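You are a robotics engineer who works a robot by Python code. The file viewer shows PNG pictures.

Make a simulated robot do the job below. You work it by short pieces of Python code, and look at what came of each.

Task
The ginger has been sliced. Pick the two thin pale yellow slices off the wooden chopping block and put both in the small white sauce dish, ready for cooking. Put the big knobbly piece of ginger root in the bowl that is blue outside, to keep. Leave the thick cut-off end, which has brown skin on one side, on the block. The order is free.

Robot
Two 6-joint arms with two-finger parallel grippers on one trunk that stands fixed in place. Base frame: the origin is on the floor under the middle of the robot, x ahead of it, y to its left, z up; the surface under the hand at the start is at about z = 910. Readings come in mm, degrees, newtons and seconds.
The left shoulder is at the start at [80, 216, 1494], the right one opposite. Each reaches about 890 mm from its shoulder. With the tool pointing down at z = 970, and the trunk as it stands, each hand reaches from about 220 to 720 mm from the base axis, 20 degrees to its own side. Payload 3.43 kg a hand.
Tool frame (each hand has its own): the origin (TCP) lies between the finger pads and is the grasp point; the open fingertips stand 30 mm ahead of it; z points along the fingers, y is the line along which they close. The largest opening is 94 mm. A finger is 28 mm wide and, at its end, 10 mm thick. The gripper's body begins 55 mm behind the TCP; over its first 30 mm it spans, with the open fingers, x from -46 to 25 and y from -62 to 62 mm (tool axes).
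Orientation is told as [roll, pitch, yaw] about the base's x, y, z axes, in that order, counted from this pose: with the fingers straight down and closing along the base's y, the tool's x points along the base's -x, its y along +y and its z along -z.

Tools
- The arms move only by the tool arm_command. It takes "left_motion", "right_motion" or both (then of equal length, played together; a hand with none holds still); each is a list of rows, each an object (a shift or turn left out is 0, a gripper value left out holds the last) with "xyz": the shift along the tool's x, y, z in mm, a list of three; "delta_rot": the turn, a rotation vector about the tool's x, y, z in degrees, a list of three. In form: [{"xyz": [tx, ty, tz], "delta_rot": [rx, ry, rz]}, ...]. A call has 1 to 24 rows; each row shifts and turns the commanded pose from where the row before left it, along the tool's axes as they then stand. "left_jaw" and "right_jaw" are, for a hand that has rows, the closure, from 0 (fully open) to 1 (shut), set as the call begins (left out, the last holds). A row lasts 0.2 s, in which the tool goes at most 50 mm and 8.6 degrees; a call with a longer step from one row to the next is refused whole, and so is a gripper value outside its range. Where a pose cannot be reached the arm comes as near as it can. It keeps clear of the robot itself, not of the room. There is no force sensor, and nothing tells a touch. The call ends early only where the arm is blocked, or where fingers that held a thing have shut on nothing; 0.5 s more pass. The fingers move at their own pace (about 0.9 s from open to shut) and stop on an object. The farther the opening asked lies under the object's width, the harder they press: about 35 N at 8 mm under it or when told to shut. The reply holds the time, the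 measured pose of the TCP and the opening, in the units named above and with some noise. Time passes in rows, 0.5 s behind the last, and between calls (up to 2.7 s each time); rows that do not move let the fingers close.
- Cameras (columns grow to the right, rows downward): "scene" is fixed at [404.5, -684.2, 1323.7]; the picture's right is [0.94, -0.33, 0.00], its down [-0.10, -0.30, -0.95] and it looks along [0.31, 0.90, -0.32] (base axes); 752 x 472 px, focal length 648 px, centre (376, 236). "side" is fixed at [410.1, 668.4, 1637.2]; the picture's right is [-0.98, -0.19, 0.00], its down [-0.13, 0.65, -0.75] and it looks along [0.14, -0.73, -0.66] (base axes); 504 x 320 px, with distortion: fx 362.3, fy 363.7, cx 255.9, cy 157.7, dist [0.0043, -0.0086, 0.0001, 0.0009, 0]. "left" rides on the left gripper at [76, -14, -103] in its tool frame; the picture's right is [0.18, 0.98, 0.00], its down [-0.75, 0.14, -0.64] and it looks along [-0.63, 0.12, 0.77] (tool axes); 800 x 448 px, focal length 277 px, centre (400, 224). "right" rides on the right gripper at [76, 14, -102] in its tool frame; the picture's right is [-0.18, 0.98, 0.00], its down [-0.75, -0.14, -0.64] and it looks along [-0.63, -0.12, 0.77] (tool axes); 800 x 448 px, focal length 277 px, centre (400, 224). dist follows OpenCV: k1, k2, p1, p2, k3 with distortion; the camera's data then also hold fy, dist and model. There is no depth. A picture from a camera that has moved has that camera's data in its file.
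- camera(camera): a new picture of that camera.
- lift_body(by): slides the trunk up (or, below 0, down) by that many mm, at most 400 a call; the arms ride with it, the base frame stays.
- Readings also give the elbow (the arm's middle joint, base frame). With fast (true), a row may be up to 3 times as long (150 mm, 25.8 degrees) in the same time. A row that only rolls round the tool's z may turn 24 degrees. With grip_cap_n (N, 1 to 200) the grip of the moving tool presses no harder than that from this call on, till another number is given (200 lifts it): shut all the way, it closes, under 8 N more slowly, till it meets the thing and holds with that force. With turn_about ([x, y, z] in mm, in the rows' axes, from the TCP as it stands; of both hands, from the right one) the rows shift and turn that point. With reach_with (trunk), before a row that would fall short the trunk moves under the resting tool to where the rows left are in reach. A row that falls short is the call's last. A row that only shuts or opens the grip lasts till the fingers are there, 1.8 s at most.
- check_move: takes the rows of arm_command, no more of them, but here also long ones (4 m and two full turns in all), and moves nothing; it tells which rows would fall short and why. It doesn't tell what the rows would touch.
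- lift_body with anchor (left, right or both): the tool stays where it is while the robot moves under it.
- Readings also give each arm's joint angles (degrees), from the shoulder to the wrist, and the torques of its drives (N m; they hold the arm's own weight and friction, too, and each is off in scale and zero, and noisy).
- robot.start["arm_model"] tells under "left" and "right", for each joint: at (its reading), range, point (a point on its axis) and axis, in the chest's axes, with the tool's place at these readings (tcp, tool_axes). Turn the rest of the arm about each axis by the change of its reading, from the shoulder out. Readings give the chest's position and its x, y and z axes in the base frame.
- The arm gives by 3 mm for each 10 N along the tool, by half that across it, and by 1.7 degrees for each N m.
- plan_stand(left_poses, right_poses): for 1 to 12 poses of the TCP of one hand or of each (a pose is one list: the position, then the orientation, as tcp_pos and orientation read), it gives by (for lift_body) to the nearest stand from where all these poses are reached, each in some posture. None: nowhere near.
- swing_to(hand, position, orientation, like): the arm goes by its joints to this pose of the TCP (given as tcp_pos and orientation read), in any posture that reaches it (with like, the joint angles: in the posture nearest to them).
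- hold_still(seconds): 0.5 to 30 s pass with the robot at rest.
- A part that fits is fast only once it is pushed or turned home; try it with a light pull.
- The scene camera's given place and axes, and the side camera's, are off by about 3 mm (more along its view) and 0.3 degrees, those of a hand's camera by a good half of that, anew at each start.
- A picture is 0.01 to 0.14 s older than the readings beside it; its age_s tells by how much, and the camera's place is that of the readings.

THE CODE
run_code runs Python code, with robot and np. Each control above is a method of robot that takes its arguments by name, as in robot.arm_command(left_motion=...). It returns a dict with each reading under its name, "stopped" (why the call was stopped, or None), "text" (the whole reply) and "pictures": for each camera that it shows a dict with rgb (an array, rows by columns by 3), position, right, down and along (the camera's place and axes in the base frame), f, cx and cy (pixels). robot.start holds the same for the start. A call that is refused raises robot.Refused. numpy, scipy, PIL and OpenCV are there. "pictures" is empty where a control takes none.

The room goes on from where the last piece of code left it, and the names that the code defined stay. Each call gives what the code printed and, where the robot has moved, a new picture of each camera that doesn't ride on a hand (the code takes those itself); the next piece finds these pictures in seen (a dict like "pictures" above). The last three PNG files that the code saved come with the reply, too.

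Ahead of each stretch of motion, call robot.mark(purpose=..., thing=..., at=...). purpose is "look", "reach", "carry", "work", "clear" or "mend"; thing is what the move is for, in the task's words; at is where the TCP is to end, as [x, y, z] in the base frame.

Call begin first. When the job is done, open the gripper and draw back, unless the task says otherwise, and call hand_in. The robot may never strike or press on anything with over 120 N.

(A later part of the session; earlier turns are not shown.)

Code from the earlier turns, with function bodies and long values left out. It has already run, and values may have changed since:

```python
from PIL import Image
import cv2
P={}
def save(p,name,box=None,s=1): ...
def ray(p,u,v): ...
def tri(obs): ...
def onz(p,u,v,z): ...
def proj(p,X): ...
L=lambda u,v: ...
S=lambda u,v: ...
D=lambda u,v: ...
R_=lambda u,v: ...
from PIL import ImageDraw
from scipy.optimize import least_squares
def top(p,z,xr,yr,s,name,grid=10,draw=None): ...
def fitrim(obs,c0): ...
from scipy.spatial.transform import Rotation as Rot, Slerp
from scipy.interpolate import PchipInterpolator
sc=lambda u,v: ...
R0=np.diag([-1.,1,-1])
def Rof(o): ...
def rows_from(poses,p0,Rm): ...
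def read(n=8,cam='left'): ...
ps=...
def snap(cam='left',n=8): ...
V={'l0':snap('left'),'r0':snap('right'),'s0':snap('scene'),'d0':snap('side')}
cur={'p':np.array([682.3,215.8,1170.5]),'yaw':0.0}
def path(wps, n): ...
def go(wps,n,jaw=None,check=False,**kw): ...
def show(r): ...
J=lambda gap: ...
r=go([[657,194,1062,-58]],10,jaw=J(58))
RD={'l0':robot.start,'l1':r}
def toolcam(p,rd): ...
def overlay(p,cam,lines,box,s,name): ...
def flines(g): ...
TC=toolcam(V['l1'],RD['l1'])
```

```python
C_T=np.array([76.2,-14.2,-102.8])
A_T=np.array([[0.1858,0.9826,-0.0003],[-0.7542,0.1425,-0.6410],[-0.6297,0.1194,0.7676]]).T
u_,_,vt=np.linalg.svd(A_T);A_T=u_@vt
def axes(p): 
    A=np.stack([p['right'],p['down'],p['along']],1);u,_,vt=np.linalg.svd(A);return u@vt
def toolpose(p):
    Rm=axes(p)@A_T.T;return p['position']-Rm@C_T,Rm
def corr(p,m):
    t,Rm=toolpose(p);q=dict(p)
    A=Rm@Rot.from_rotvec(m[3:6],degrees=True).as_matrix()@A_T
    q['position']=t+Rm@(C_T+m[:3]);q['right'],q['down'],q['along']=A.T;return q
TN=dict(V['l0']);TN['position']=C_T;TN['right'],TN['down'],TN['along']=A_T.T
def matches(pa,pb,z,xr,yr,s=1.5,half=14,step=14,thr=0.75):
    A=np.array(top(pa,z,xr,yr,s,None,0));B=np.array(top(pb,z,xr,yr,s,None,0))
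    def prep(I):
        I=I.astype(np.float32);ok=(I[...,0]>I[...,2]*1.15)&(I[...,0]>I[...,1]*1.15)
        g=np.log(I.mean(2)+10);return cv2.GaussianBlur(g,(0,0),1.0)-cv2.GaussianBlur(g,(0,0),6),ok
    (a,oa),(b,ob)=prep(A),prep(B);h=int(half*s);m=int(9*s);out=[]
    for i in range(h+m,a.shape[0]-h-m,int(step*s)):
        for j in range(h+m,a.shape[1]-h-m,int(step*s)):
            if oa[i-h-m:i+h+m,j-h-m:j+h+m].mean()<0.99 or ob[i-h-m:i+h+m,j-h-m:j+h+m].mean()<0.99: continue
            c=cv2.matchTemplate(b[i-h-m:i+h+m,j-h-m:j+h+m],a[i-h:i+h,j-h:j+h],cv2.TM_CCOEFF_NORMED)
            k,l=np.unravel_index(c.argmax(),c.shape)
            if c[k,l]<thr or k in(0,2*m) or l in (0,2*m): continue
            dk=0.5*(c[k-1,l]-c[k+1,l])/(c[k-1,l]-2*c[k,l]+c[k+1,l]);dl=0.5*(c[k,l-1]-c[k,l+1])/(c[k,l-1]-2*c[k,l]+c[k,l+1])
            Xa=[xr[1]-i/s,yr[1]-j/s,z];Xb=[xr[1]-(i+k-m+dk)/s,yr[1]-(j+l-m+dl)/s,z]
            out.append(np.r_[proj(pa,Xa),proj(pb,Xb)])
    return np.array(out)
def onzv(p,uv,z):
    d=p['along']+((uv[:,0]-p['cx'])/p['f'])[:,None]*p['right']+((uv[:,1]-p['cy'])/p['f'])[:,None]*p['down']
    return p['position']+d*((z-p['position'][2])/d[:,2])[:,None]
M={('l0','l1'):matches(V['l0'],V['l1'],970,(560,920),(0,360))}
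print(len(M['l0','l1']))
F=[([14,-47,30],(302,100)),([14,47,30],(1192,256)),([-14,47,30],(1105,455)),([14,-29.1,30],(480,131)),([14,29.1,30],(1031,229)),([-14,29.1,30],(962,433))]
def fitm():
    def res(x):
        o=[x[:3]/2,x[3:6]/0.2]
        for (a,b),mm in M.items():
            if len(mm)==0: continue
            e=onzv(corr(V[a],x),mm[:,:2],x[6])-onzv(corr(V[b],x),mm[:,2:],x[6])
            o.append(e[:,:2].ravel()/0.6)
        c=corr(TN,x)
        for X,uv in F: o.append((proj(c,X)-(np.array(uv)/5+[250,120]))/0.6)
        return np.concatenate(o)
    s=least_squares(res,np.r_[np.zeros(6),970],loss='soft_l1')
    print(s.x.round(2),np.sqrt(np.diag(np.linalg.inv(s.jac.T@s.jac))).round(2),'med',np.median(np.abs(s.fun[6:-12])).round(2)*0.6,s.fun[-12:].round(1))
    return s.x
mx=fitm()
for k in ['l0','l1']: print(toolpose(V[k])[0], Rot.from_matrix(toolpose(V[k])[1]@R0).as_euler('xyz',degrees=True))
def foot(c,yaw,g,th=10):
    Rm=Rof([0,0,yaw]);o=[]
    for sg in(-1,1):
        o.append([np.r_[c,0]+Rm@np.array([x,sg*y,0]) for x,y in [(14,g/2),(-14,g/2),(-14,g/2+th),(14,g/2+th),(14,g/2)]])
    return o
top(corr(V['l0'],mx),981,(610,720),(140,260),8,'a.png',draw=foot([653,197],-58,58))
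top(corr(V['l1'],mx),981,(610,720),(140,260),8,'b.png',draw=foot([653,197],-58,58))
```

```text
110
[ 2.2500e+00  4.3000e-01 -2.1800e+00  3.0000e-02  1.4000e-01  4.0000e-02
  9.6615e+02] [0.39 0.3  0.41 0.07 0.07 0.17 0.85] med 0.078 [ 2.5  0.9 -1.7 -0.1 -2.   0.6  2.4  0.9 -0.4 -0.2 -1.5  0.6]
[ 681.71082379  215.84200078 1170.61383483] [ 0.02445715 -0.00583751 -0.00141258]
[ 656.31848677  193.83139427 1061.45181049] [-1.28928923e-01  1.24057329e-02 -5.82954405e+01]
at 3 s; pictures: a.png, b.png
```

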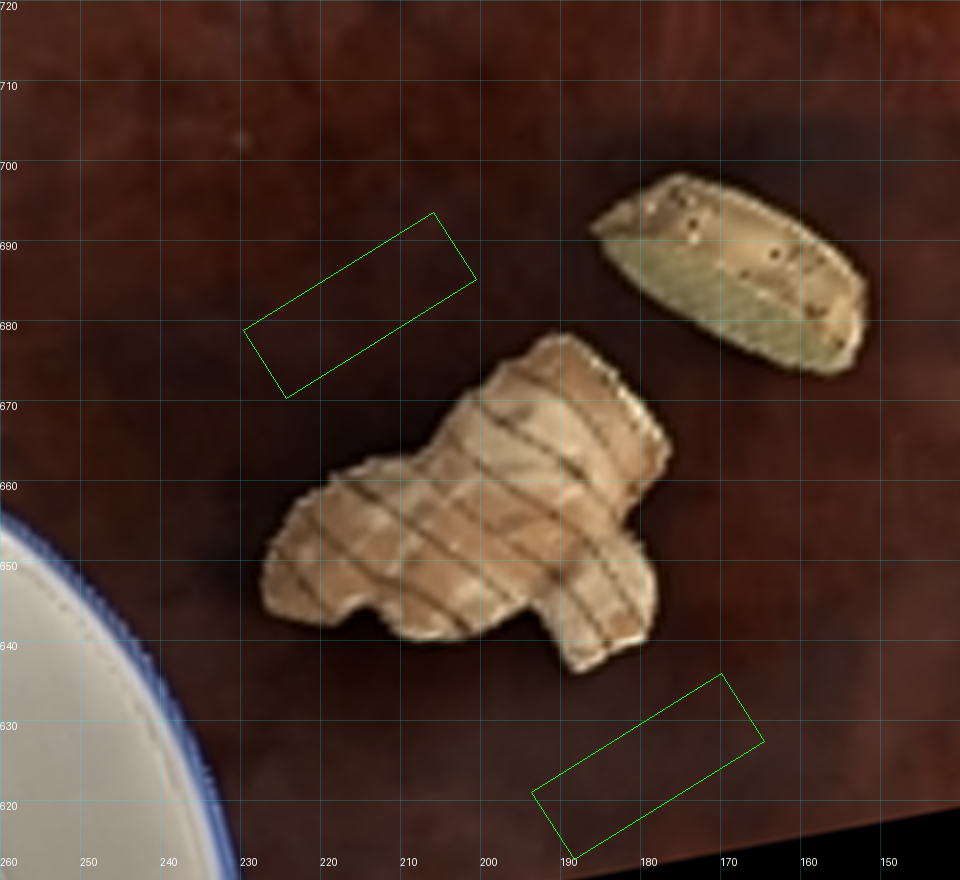

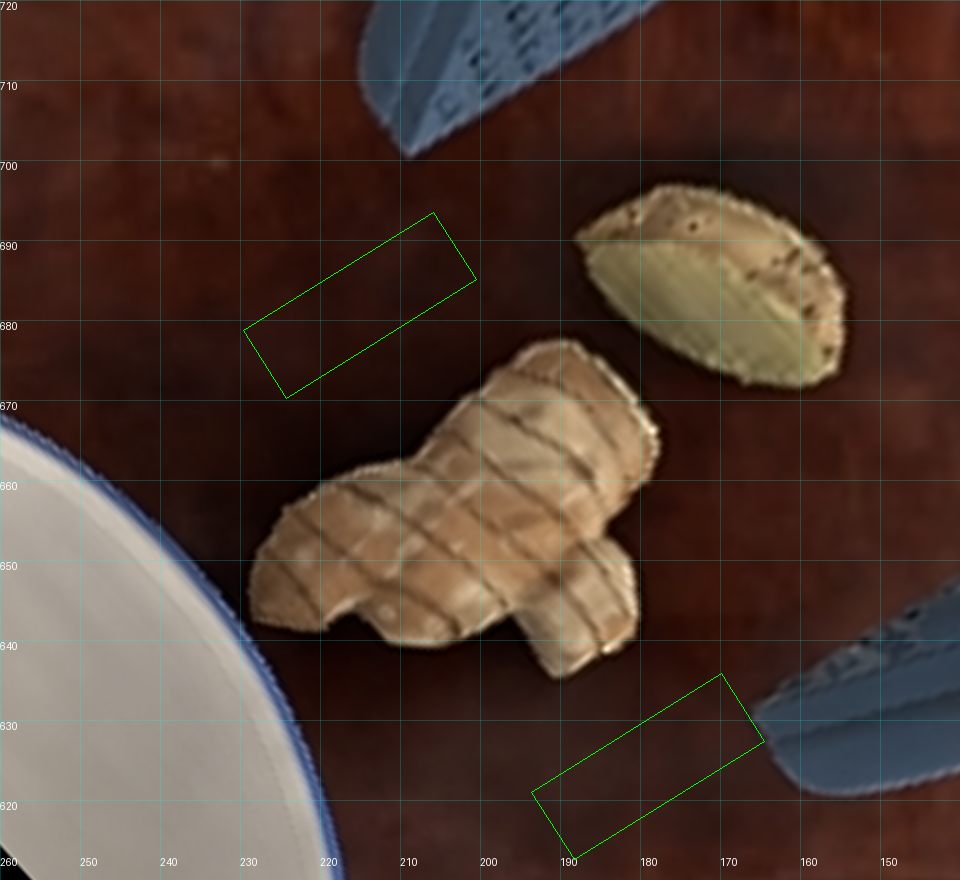

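```python
np.set_printoptions(suppress=True,linewidth=150)
def corr2(p,m,e):
    t,Rm=toolpose(p);q=dict(p)
    t=t+e[:3];Rm=Rot.from_rotvec(e[3:6],degrees=True).as_matrix()@Rm
    A=Rm@Rot.from_rotvec(m[3:6],degrees=True).as_matrix()@A_T
    q['position']=t+Rm@(C_T+m[:3]);q['right'],q['down'],q['along']=A.T;q['tcp']=t;q['R']=Rm;return q
def fitm():
    ks=sorted({k for ab in M for k in ab})
    cams=lambda x:{k:corr2(V[k],x,x[7+6*i:13+6*i]) for i,k in enumerate(ks)}
    def res(x):
        C=cams(x);o=[x[:3]/2,x[3:6]/0.2,(x[7:].reshape(-1,6)/[.5,.5,.5,.08,.08,.08]).ravel()]
        for (a,b),mm in M.items():
            if len(mm)==0: continue
            e=onzv(C[a],mm[:,:2],x[6])-onzv(C[b],mm[:,2:],x[6])
            o.append(e[:,:2].ravel()/0.3)
        c=corr(TN,x)
        for X,uv in F: o.append((proj(c,X)-(np.array(uv)/5+[250,120]))/0.6)
        return np.concatenate(o)
    s=least_squares(res,np.r_[np.zeros(6),970,np.zeros(6*len(ks))],loss='soft_l1')
    print(s.x[:7].round(2),np.sqrt(np.diag(np.linalg.inv(s.jac.T@s.jac)))[:7].round(2),'med',np.median(np.abs(s.fun[6:-12])).round(2)*0.3,s.fun[-12:].round(1))
    for i,k in enumerate(ks): print(k,s.x[7+6*i:13+6*i].round(2),cams(s.x)[k]['tcp'].round(2))
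    return s.x,cams(s.x)
mx,C=fitm()
robot.mark(purpose='reach',thing='big knobbly piece of ginger root',at=[653.5,196,1003])
r=go([[653.8,195.8,1030,-58],[653.5,196,1003,-58]],5)
V['l2']=snap();RD['l2']=r
save(V['l2'],'a.png',None,1.5)
save(snap('scene'),'b.png',(270,190,410,290),7)
```

```text
[  1.73   0.66  -0.3   -0.01  -0.05   0.08 966.46] [0.35 0.37 0.51 0.09 0.09 0.16 2.11] med 0.051000000000000004 [ 0.1  0.  -0.1 -0.5 -0.9  0.8  0.8  0.1  0.5 -0.7 -1.   0.8]
l0 [-0.33 -0.48 -0.32 -0.02  0.02 -0.  ] [ 681.38  215.37 1170.29]
l1 [ 0.33  0.48  0.32 -0.01 -0.03  0.  ] [ 656.65  194.31 1061.77]
stopped None | cmd [ 653.5  196.  1003. ] -58.0
   t 4.0
   left_tcp_pos [653.7, 196.3, 1003.9]
   left_orientation [-0.1, 0.0, -58.2]
   left_finger_gap 58.4
   left_joint angles [-1.9, 38.7, 0.0, 53.3, 0.0, -92.2, -56.2]
   left_joint torques [-0.75, 18.59, 0.74, 7.13, -0.02, 0.04, 0.05]
   chest position [0.1, 0.2, 1494.9]
at 4 s; pictures: scene, side, a.png, b.png
```

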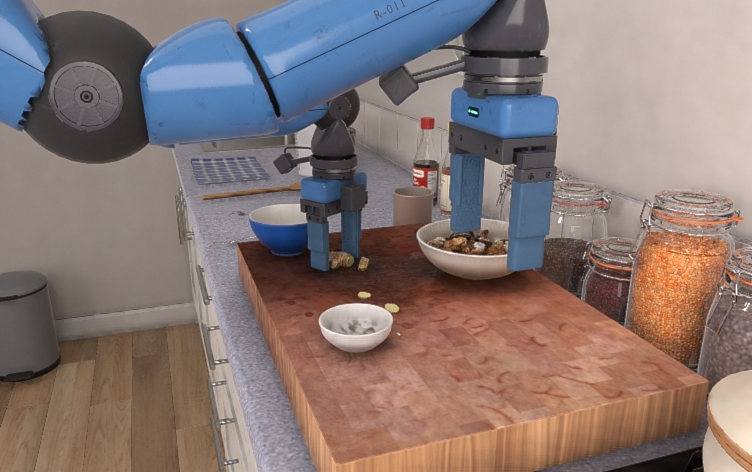

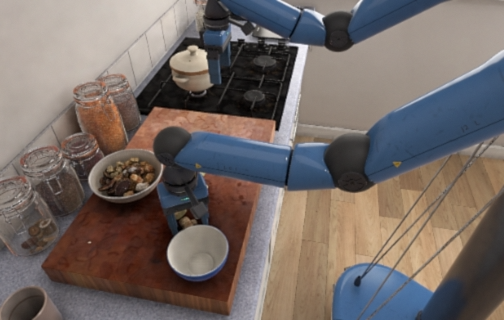

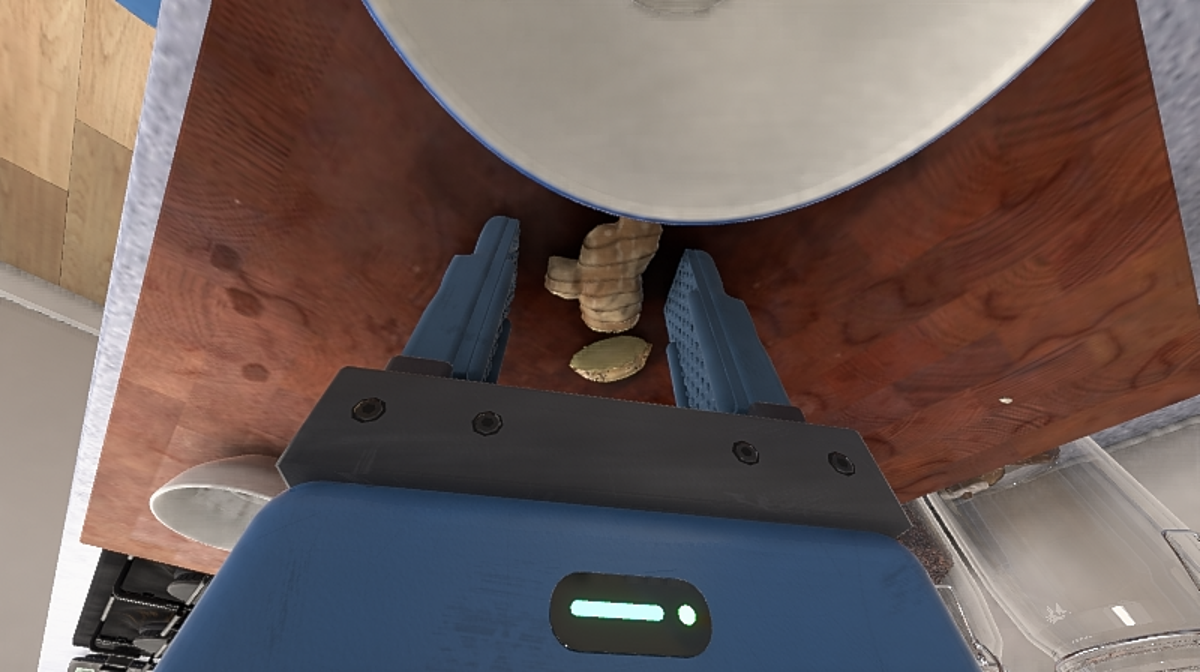

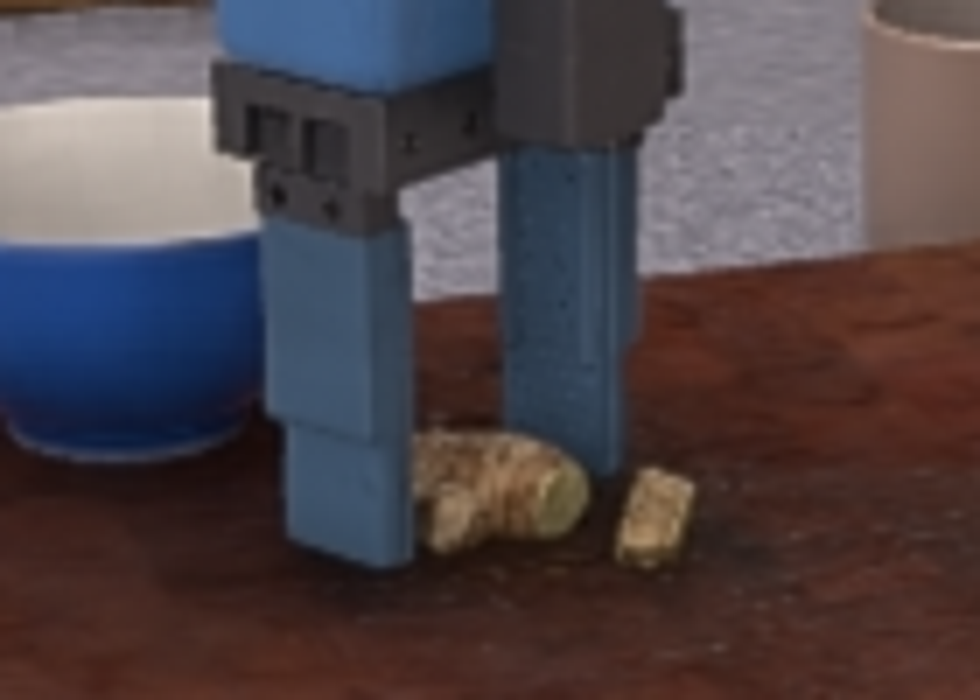

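```python
print(toolpose(V['l2'])[0])
for a in ['l0','l1']:
    M[a,'l2']=matches(corr(V[a],mx),corr(V['l2'],mx),968,(500,920),(-50,360));print(len(M[a,'l2']))
mx,C=fitm()
o=[(C['l2'],u/1.5,v/1.5) for u,v in [(366,5),(440,102),(560,191),(700,221),(850,186),(1000,92),(1085,5)]]+[(C['l1'],u/1.5,v/1.5) for u,v in [(472,5),(540,85),(655,127),(780,87),(865,5)]]+[(C['l0'],u/1.5,v/1.5) for u,v in [(650,30),(740,151),(897,10),(840,102)]]
print(fitrim(o,[600,283,1032,58]))
top(C['l1'],978,(610,720),(140,260),8,'a.png',draw=foot([653.5,196],-58,58))
top(C['l2'],978,(610,720),(140,260),8,'b.png',draw=foot([653.5,196],-58,58))
```

```text
[ 652.73348052  195.46467768 1004.79669127]
80
123
[  1.7    0.65  -0.33  -0.01  -0.03   0.07 968.64] [0.32 0.33 0.51 0.07 0.08 0.16 1.33] med 0.045 [ 0.1  0.  -0.1 -0.5 -0.9  0.9  0.8  0.1  0.5 -0.7 -1.   0.8]
l0 [-0.36 -0.55 -0.7  -0.02  0.04 -0.02] [ 681.35  215.29 1169.91]
l1 [ 0.22 -0.02  0.86 -0.03 -0.01 -0.03] [ 656.54  193.81 1062.32]
l2 [ 0.09  0.62 -0.03  0.01 -0.02  0.06] [ 652.82  196.09 1004.77]
(array([ 600.3,  282.7, 1030.3,   56.7]), array([ 0.5,  0.2, -0.6, -1. , -0.4,  0.7,  0.1,  0.4,  0.1, -0.4,  0.2,  0.7, -0.1,  0.8,  0.1, -1.3]))
at 4 s; pictures: a.png, b.png
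```

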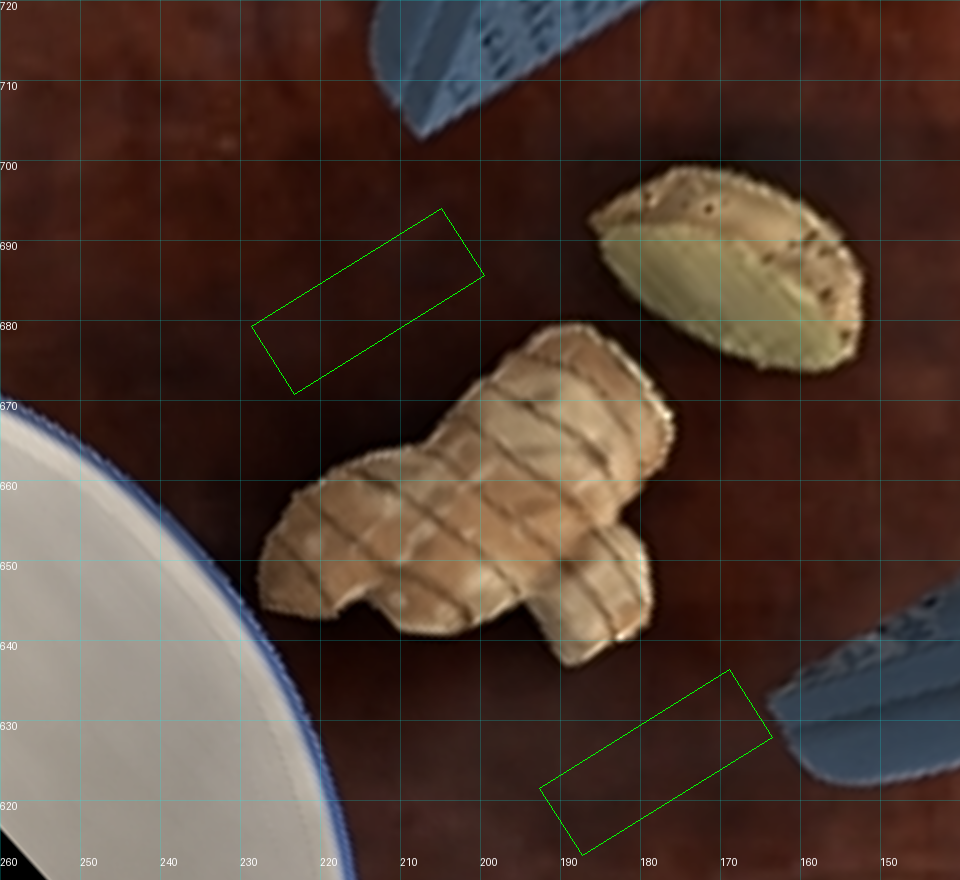

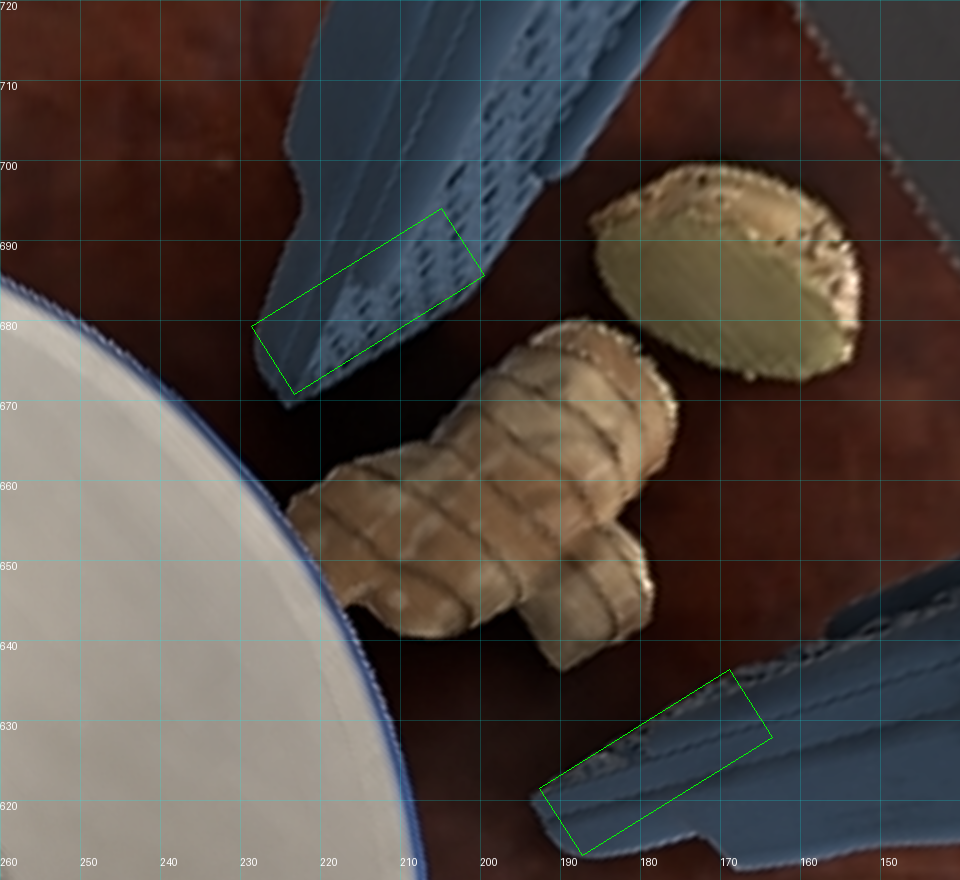

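```python
robot.mark(purpose='reach',thing='big knobbly piece of ginger root',at=[653.5,196,1001])
r=robot.arm_command(left_motion=[{'xyz':[0,0,2]},{},{},{}],left_jaw=1.0,grip_cap_n=15)
cur['p'][2]-=2;show(r)
V['l3']=snap();RD['l3']=r;print(toolpose(V['l3'])[0])
save(V['l3'],'a.png',(250,100,550,290),4)
save(snap('scene'),'b.png',(240,190,410,290),7)
```

```text
stopped None | cmd [ 653.5  196.  1001. ] -58.0
   t 5.6
   left_tcp_pos [654.5, 196.6, 1002.7]
   left_orientation [0.0, -0.1, -58.2]
   left_finger_gap 37.5
   left_joint angles [-1.9, 38.7, 0.0, 53.1, 0.1, -91.7, -56.3]
   left_joint torques [-0.6, 18.55, 1.08, 7.33, -0.12, -0.05, 0.05]
   chest position [-0.2, 0.3, 1494.9]
[ 653.81912334  196.05473312 1002.36492267]
at 6 s; pictures: scene, side, a.png, b.png
```

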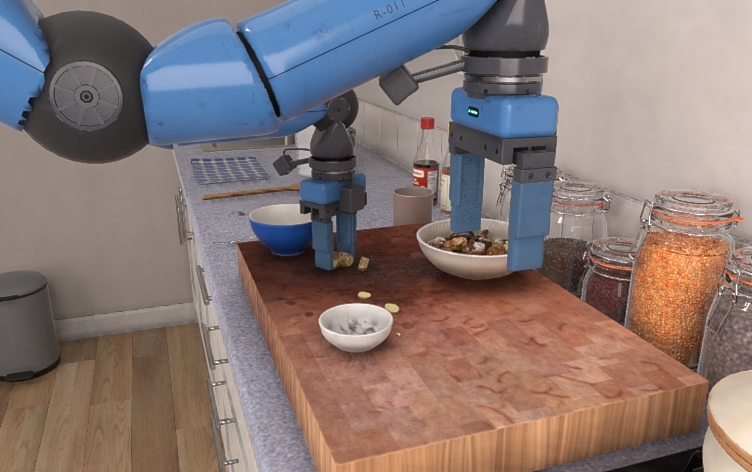

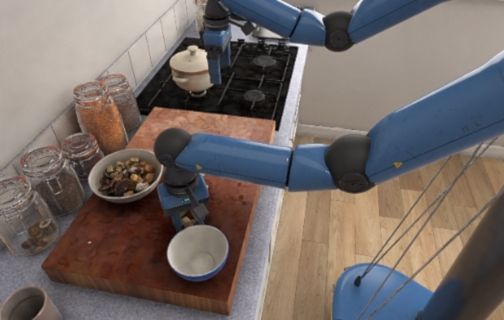

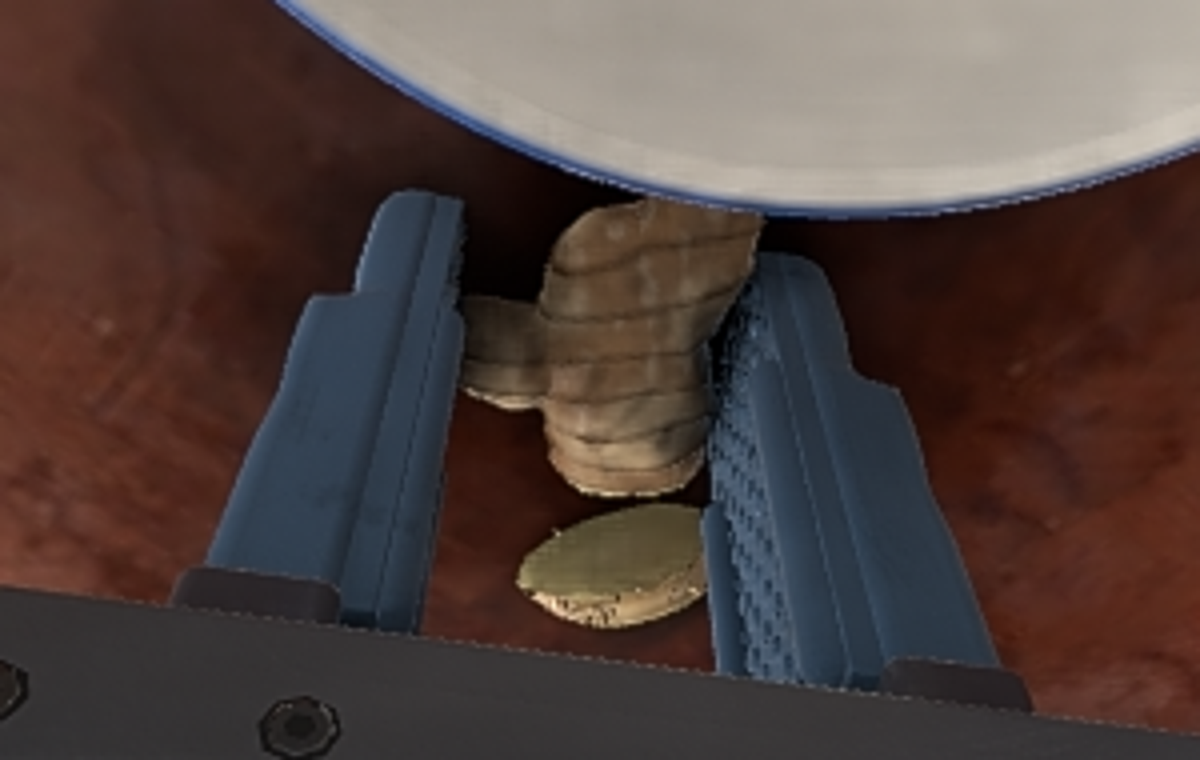

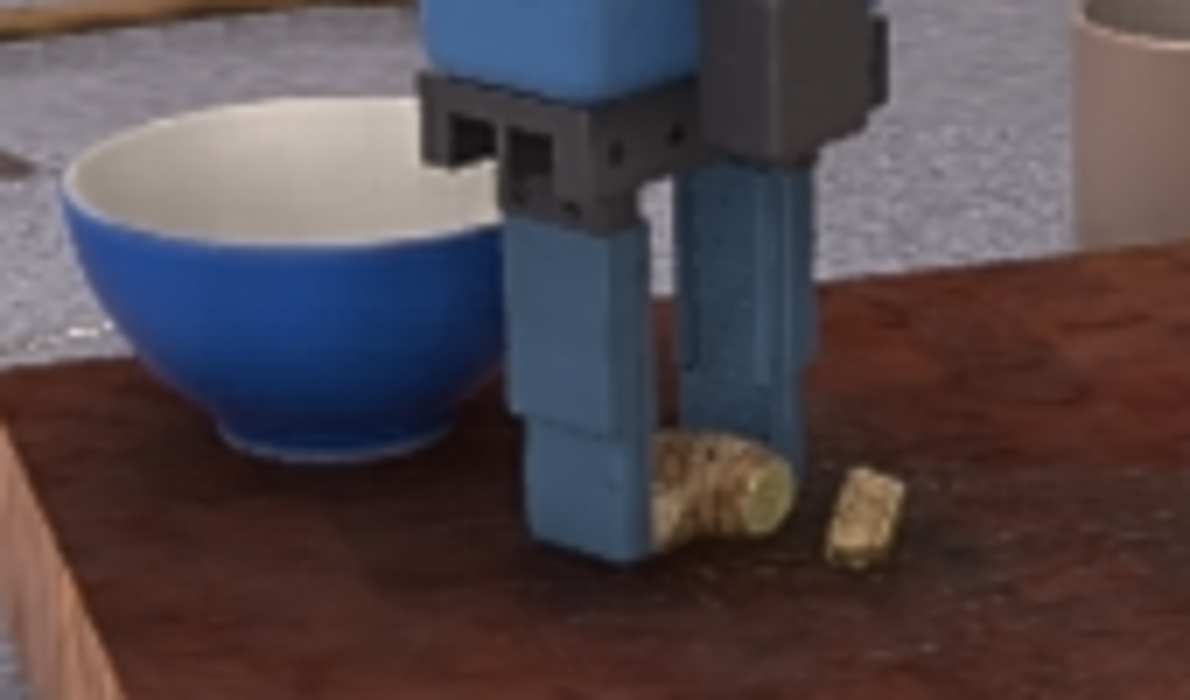

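```python
o=[(C['l0'],u/1.5,v/1.5) for u,v in [(697,25),(793,12),(738,69),(708,55),(775,52)]]+[(C['l2'],680/1.5,18/1.5)]
s=least_squares(lambda c:[np.hypot(*(onz(*q,c[0])[:2]-[600.3,282.7]))-c[1] for q in o],[978,25]);print(s.x,s.fun)
# refine the scene camera from known points
pts=[onz(C['l0'],*L(451,191)[1:],972.5),onz(C['l0'],*L(665,133)[1:],972.5),onz(C['l0'],*L(236,150)[1:],969),onz(C['l0'],*L(105,32)[1:],970),onz(C['l1'],302/1.5,190/1.5,969),onz(C['l1'],313/1.5,231/1.5,969),onz(C['l1'],314/1.5,297/1.5,969),onz(C['l1'],142/1.5,471/1.5,969)]
uvs=[S(810,638)[1:],S(672,573)[1:],S(886,728)[1:],S(843,771)[1:],S(248,594)[1:],S(302,612)[1:],S(395,671)[1:],(334,462)]
print(np.array(pts).round(1))
def cc(p,e):
    q=dict(p);A=Rot.from_rotvec(e[3:],degrees=True).as_matrix()@axes(p);q['position']=p['position']+e[:3];q['right'],q['down'],q['along']=A.T;return q
s=least_squares(lambda e:np.r_[(proj(cc(V['s0'],e),np.array(pts))-np.array(uvs)).ravel()/0.5,e[:3]/4,e[3:]/0.3],np.zeros(6),loss='soft_l1');print(s.x.round(2),s.fun.round(1));es=s.x
SC=cc(V['s0'],es)
th=np.linspace(0,2*np.pi,60)
ring=lambda c,r_,z:np.stack([c[0]+r_*np.cos(th),c[1]+r_*np.sin(th),z+0*th],1)
overlay(V['s0'],SC,[ring((600.3,282.7),a,969+h) for a,h in [(26,0),(28,6),(38,15),(48,30),(54,45),(57,61)]],(240,195,335,265),12,'a.png')
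go([[653.5,196,1035,-58],[648,204,1070,-58],[628,238,1082,-58],[606,273,1074,-58],[602,280,1045,-58],[602,280,1018,-58]],14,check=True)
```

```text
[985.06393819  25.53286154] [ 0.83505853  0.08389815 -1.07489958 -0.5955003   0.63496649  0.11647672]
[[ 677.1   21.2  972.5]
 [ 656.5   71.5  972.5]
 [ 678.5  -26.9  969. ]
 [ 660.2  -45.2  970. ]
 [ 548.6  102.7  969. ]
 [ 559.7   84.4  969. ]
 [ 574.2   42.6  969. ]
 [ 528.1 -241.1  969. ]]
[ 8.7   3.07 -1.4  -0.15 -0.01  0.09] [ 0.3 -0.3 -0.1 -0.5 -0.2  0.8 -0.5  0.1 -0.3 -0.7  0.5  0.7 -0.   0.5  0.4 -0.3  2.2  0.8 -0.4 -0.5 -0.   0.3]
[[ 653.5  196.  1007.4  -58. ]
 [ 653.5  196.  1021.6  -58. ]
 [ 653.4  196.1 1038.8  -58. ]
 [ 651.3  199.2 1058.   -58. ]
 [ 647.5  204.8 1070.9  -58. ]
 [ 640.1  217.3 1077.9  -58. ]
 [ 630.4  234.  1081.8  -58. ]
 [ 620.6  249.8 1081.1  -58. ]
 [ 610.4  265.9 1077.6  -58. ]
 [ 605.   274.8 1071.3  -58. ]
 [ 602.3  279.4 1053.3  -58. ]
 [ 602.   280.  1035.4  -58. ]
 [ 602.   280.  1022.8  -58. ]
 [ 602.   280.  1018.   -58. ]]
every row is in reach
at 6 s; pictures: scene, side, a.png
```

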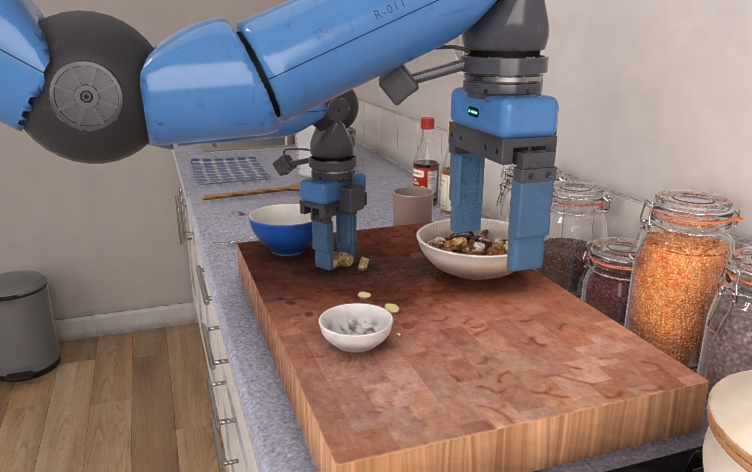

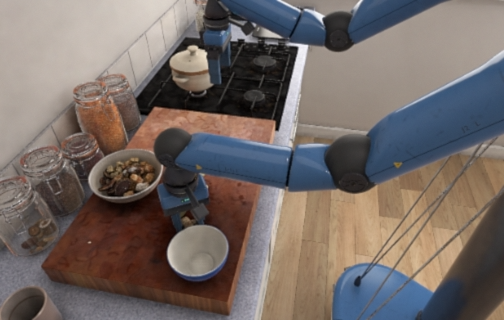

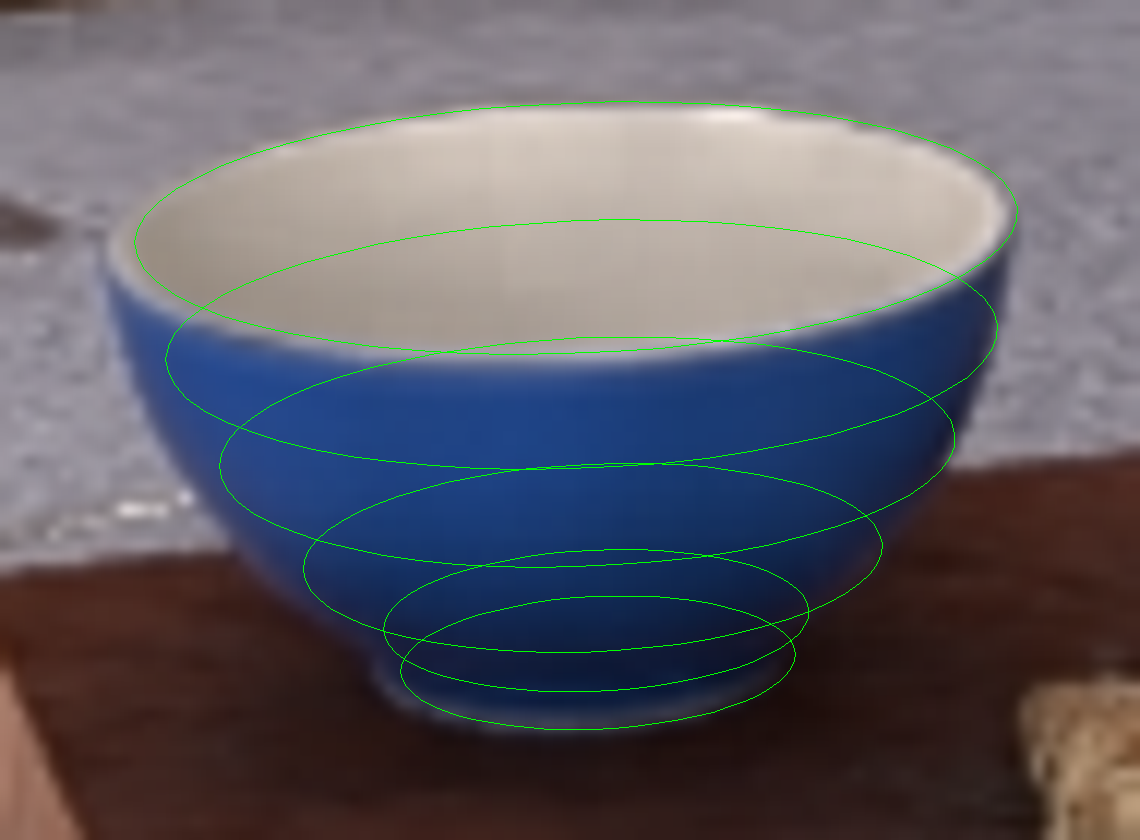

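```python
robot.mark(purpose='carry',thing='big knobbly piece of ginger root, to the bowl that is blue outside',at=[601,281,1020])
r=go([[653.5,196,1035,-58],[649,203,1070,-58],[628,238,1083,-58],[606,273,1075,-58],[601,281,1050,-58]],12)
V['l4']=snap();RD['l4']=r;print(toolpose(V['l4'])[0])
save(V['l4'],'a.png',None,1.5)
```

```text
stopped None | cmd [ 601.  281. 1050.] -58.0
   t 8.4
   left_tcp_pos [601.3, 281.0, 1049.6]
   left_orientation [-0.1, -0.1, -58.2]
   left_finger_gap 37.5
   left_joint angles [7.2, 29.6, 0.0, 77.6, 0.1, -107.2, -65.3]
   left_joint torques [-1.15, 16.23, 0.98, 7.73, -0.02, -0.07, 0.0]
   chest position [0.1, 0.2, 1494.9]
[ 601.15309071  280.83209767 1050.03320444]
at 8 s; pictures: scene, side, a.png
```

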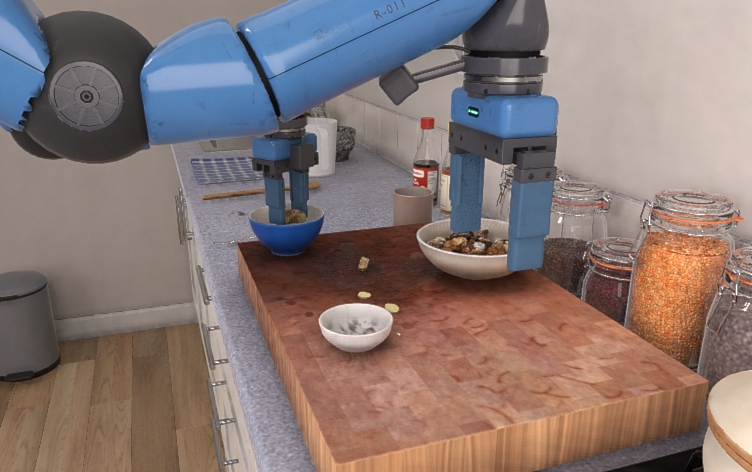

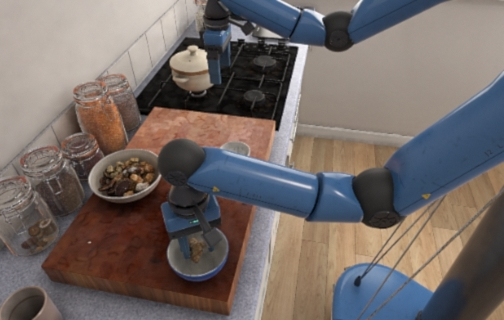

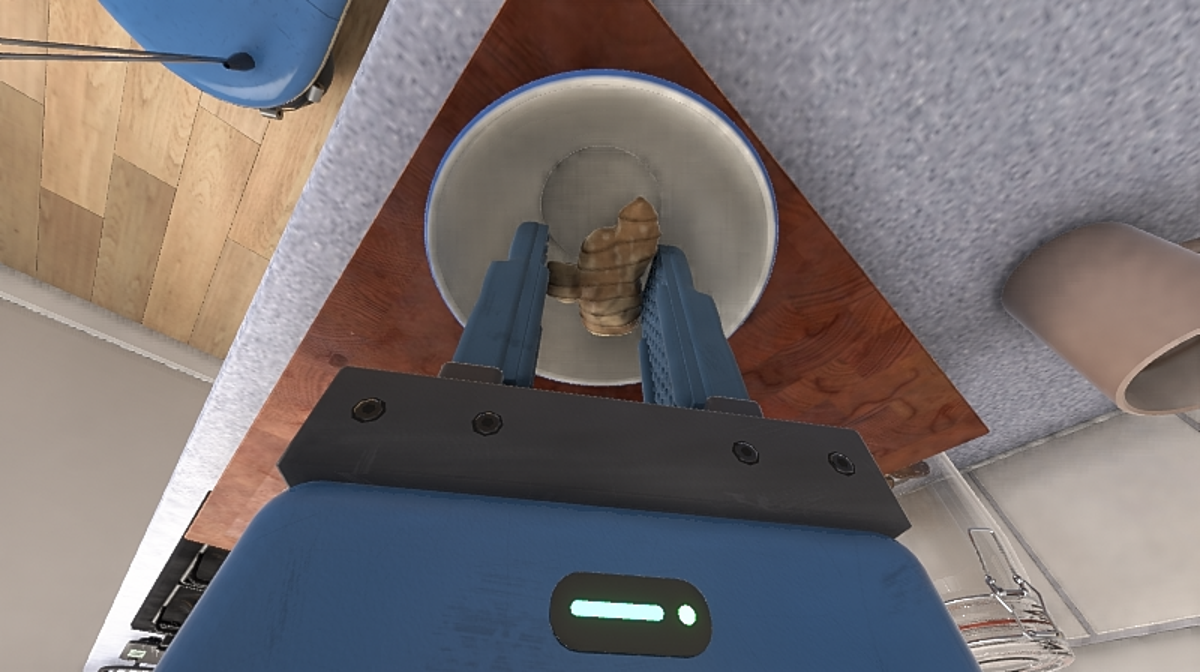

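```python
for a in ['l0','l1','l2']:
    for b in ['l3','l4']:
        M[a,b]=matches(corr(V[a],mx),corr(V[b],mx),969,(500,920),(-50,400),step=20);print(a,b,len(M[a,b]))
mx,C=fitm()
o=[(C['l2'],u/1.5,v/1.5) for u,v in [(366,5),(440,102),(560,191),(700,221),(850,186),(1000,92),(1085,5)]]+[(C['l1'],u/1.5,v/1.5) for u,v in [(472,5),(540,85),(655,127),(780,87),(865,5)]]+[(C['l0'],u/1.5,v/1.5) for u,v in [(650,30),(740,151),(897,10),(840,102)]]+[(C['l4'],u/1.5,v/1.5) for u,v in [(427,230),(600,74),(776,230),(480,114),(724,116),(590,386)]]
rim=fitrim(o,[600,283,1032,58]);print(rim)
o=[(C['l0'],u/1.5,v/1.5) for u,v in [(697,25),(793,12),(738,69),(708,55),(775,52)]]+[(C['l2'],680/1.5,18/1.5)]+[(C['l4'],u/1.5,v/1.5) for u,v in [(541,203),(600,146),(660,195),(558,163),(644,164)]]
print(fitrim(o,[600,283,980,25]))
s=least_squares(lambda c:[np.hypot(*(onz(*q,c[0])[:2]-rim[0][:2]))-c[1] for q in o],[978,25]);print(s.x,s.fun.round(1))
```

```text
l0 l3 47
l0 l4 15
l1 l3 70
l1 l4 17
l2 l3 65
l2 l4 17
[  1.73   0.64  -0.33  -0.01  -0.04   0.08 967.47] [0.31 0.31 0.51 0.06 0.06 0.15 0.98] med 0.045 [ 0.1  0.1 -0.1 -0.5 -0.9  0.8  0.9  0.2  0.6 -0.7 -1.   0.8]
l0 [-0.21 -0.83 -0.5  -0.03  0.04 -0.06] [ 681.5   215.01 1170.11]
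l1 [ 0.38 -0.07  0.56 -0.04 -0.02 -0.06] [ 656.7   193.76 1062.01]
l2 [ 0.25  0.58 -0.58  0.02 -0.02  0.02] [ 652.99  196.04 1004.21]
l3 [-0.84  0.62  0.12  0.02 -0.05  0.13] [ 652.98  196.67 1002.49]
l4 [ 0.09 -0.32  0.28 -0.02  0.04  0.01] [ 601.25  280.51 1050.31]
(array([ 599.9,  283.7, 1027.2,   58.5]), array([ 0.4,  0.2, -0.4, -0.6,  0.1,  1.2,  0.5, -0.1, -0.1, -0.4,  0.1,  0.4, -0.9,  0.2, -1.4, -2.4,  0.1,  0.2,  0.7,  0.8,  0.9,  0.3]))
(array([599.6, 284.2, 977.8,  26.7]), array([ 0.3, -0.2, -0.7, -0.6,  0.9,  0.9, -0.5,  0.2, -0.3,  0.1,  0. ]))
[977.9958921   26.74820172] [-0.3  0.2 -1.  -1.2  1.   0.4 -0.7  0.7 -0.1  0.4  0.5]
at 8 s; pictures: none, as the robot has not moved
```

```python
robot.mark(purpose='carry',thing='big knobbly piece of ginger root, into the bowl that is blue outside',at=[600.5,282.8,1016.5])
r=go([[600.5,282.8,1016.5,-58]],4)
V['l5']=snap(n=3);print(toolpose(V['l5'])[0])
robot.mark(purpose='clear',thing='big knobbly piece of ginger root',at=[600.5,282.8,1016.5])
r=robot.arm_command(left_motion=[{}],left_jaw=J(45));show(r)
V['l6']=snap(n=3);print(toolpose(V['l6'])[0])
save(V['l5'],'a.png',(200,60,600,300),3)
save(V['l6'],'b.png',(200,60,600,300),3)
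```

```text
stopped None | cmd [ 600.5  282.8 1016.5] -58.0
   t 9.4
   left_tcp_pos [599.8, 282.2, 1015.6]
   left_orientation [-0.1, -0.1, -58.2]
   left_finger_gap 37.5
   left_joint angles [7.4, 28.6, 0.0, 73.0, 0.1, -101.7, -65.5]
   left_joint torques [0.15, 16.79, 0.39, 6.75, -0.06, 0.1, -0.06]
   chest position [0.1, 0.2, 1494.9]
[ 600.61023661  282.29866008 1017.18650676]
stopped None | cmd [ 600.5  282.8 1016.5] -58.0
   t 10.4
   left_tcp_pos [601.2, 284.0, 1017.4]
   left_orientation [0.0, -0.2, -58.2]
   left_finger_gap 42.9
   left_joint angles [7.4, 28.8, 0.0, 73.1, 0.1, -101.8, -65.5]
   left_joint torques [-1.55, 15.32, 1.6, 7.0, 0.08, 0.02, 0.06]
   chest position [-0.4, 0.2, 1494.9]
[ 600.70675434  282.69098678 1017.76451439]
at 10 s; pictures: scene, side, a.png, b.png
```

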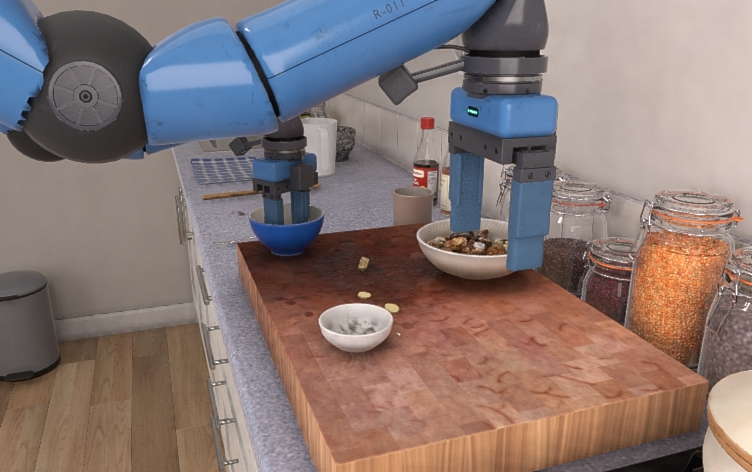

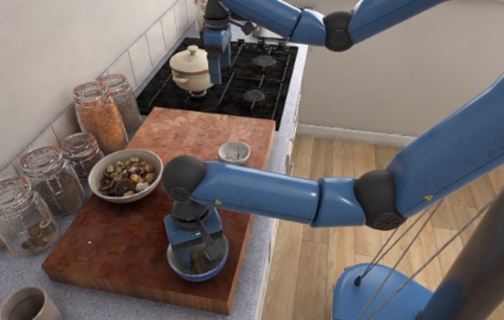

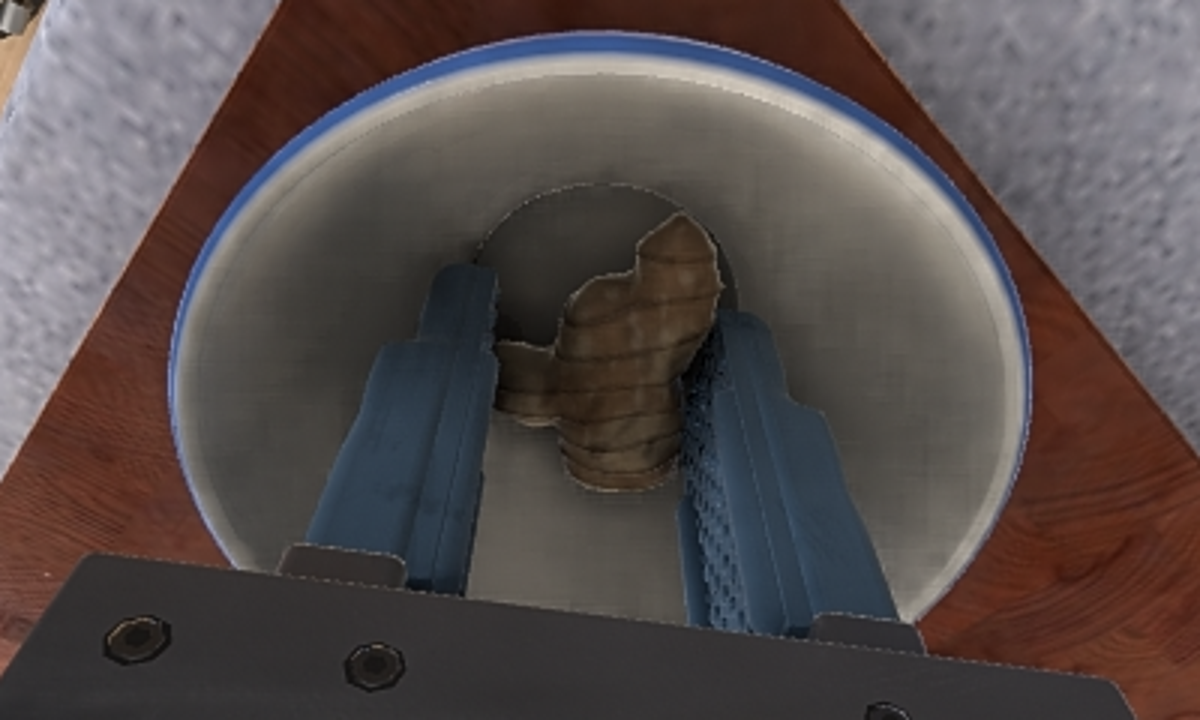

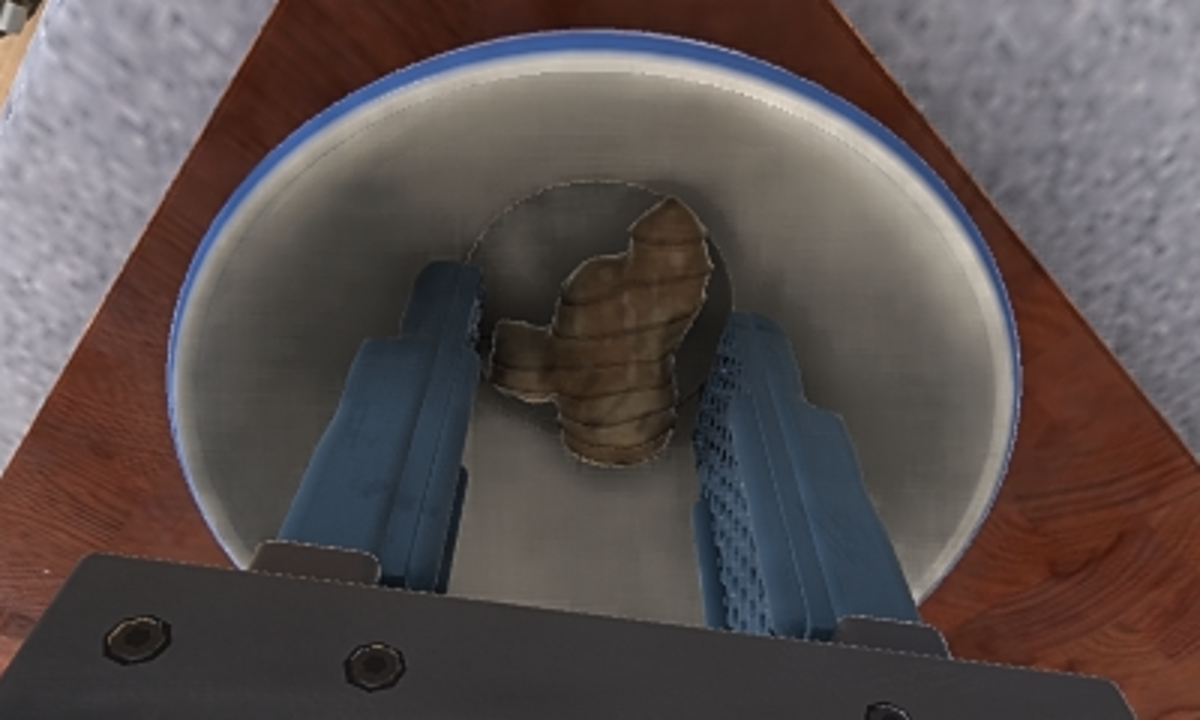

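```python
def slice_fit(p,z,c,w=22,s=8):
    xr=(c[0]-w,c[0]+w);yr=(c[1]-w,c[1]+w)
    I=np.array(top(p,z,xr,yr,s,None,0)).astype(float)
    g=I[...,1];g0=np.median(g[w*s-10:w*s+10,w*s-10:w*s+10])
    m=((g>0.72*g0)&(I[...,1]>0.8*I[...,0])&(I[...,1]>1.1*I[...,2])).astype(np.uint8)
    n,lab,st,cen=cv2.connectedComponentsWithStats(m);k=1+st[1:,4].argmax()
    ii,jj=np.nonzero(lab==k);X=np.stack([xr[1]-(ii+.5)/s,yr[1]-(jj+.5)/s],1)
    ws={y:round(float(np.ptp(X@np.array([-np.sin(np.radians(y)),np.cos(np.radians(y))]))),1) for y in range(-120,-39,10)}
    ev,E=np.linalg.eigh(np.cov(X.T));mn=E[:,0]*np.sign(E[0,0])
    return X.mean(0).round(1),(4*np.sqrt(ev)).round(1),round(np.degrees(np.arctan2(mn[1],mn[0]))-90,1),ws
print(slice_fit(C['l0'],971,(657,71)));print(slice_fit(C['l0'],971,(677,21)))
robot.mark(purpose='clear',thing='big knobbly piece of ginger root',at=[600.5,282.8,1068])
r=go([[600.5,282.8,1068,-58]],4)
robot.mark(purpose='reach',thing='thin pale yellow slice (the nearer one)',at=[657,71,999])
r=go([[607,258,1080,-59],[635,160,1082,-65],[657,71,1075,-70]],9,jaw=J(36))
V['m0']=snap(n=4);RD['m0']=r
r=robot.lift_body(by=-55);cur['p'][2]-=55;show(r);print(r['right_tcp_pos'])
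V['m1']=snap(n=4);RD['m1']=r;print(toolpose(V['m0'])[0],toolpose(V['m1'])[0])
save(V['m1'],'a.png',None,1.5)
save(V['m1'],'b.png',(320,110,480,260),7)
```

```text
(array([656.9,  70.4]), array([15.5, 19. ]), np.float64(-70.2), {-120: 17.6, -110: 17.3, -100: 16.8, -90: 16.2, -80: 15.9, -70: 15.6, -60: 15.8, -50: 15.9, -40: 16.7})
(array([677.5,  20.3]), array([15.8, 26.7]), np.float64(-88.0), {-120: 19.3, -110: 17.9, -100: 16.9, -90: 16.0, -80: 16.3, -70: 17.3, -60: 19.0, -50: 20.7, -40: 22.4})
stopped None | cmd [ 600.5  282.8 1068. ] -58.0
   t 11.7
   left_tcp_pos [600.6, 282.5, 1067.4]
   left_orientation [0.0, -0.2, -58.2]
   left_finger_gap 45.2
   left_joint angles [7.4, 30.0, 0.0, 80.1, 0.1, -110.1, -65.5]
   left_joint torques [-0.31, 17.27, 0.25, 7.68, -0.1, -0.06, -0.07]
   chest position [0.2, 0.2, 1494.9]
stopped None | cmd [ 657.   71. 1075.] -70.0
   t 13.8
   left_tcp_pos [656.7, 70.4, 1073.9]
   left_orientation [0.3, 0.0, -69.8]
   left_finger_gap 36.7
   left_joint angles [-14.1, 43.3, 0.0, 57.7, -0.1, -100.8, -55.7]
   left_joint torques [-0.47, 19.28, 1.62, 7.41, 0.16, 0.12, 0.04]
   chest position [0.0, 0.1, 1494.9]
stopped None | cmd [ 657.   71. 1020.] -70.0
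   t 15.1
   left_tcp_pos [656.8, 71.3, 1020.7]
   left_orientation [0.3, -0.1, -69.8]
   left_finger_gap 36.7
   left_joint angles [-14.1, 43.3, 0.0, 57.7, -0.1, -100.8, -55.7]
   left_joint torques [-0.61, 19.26, 0.91, 7.44, -0.03, 0.05, -0.11]
   chest position [0.4, -0.6, 1438.8]
[682.1, -215.4, 1107.7]
[ 657.4005416    70.12822687 1074.73796464] [ 656.45679714   69.35429602 1020.376704  ]
at 15 s; pictures: scene, side, a.png, b.png
```

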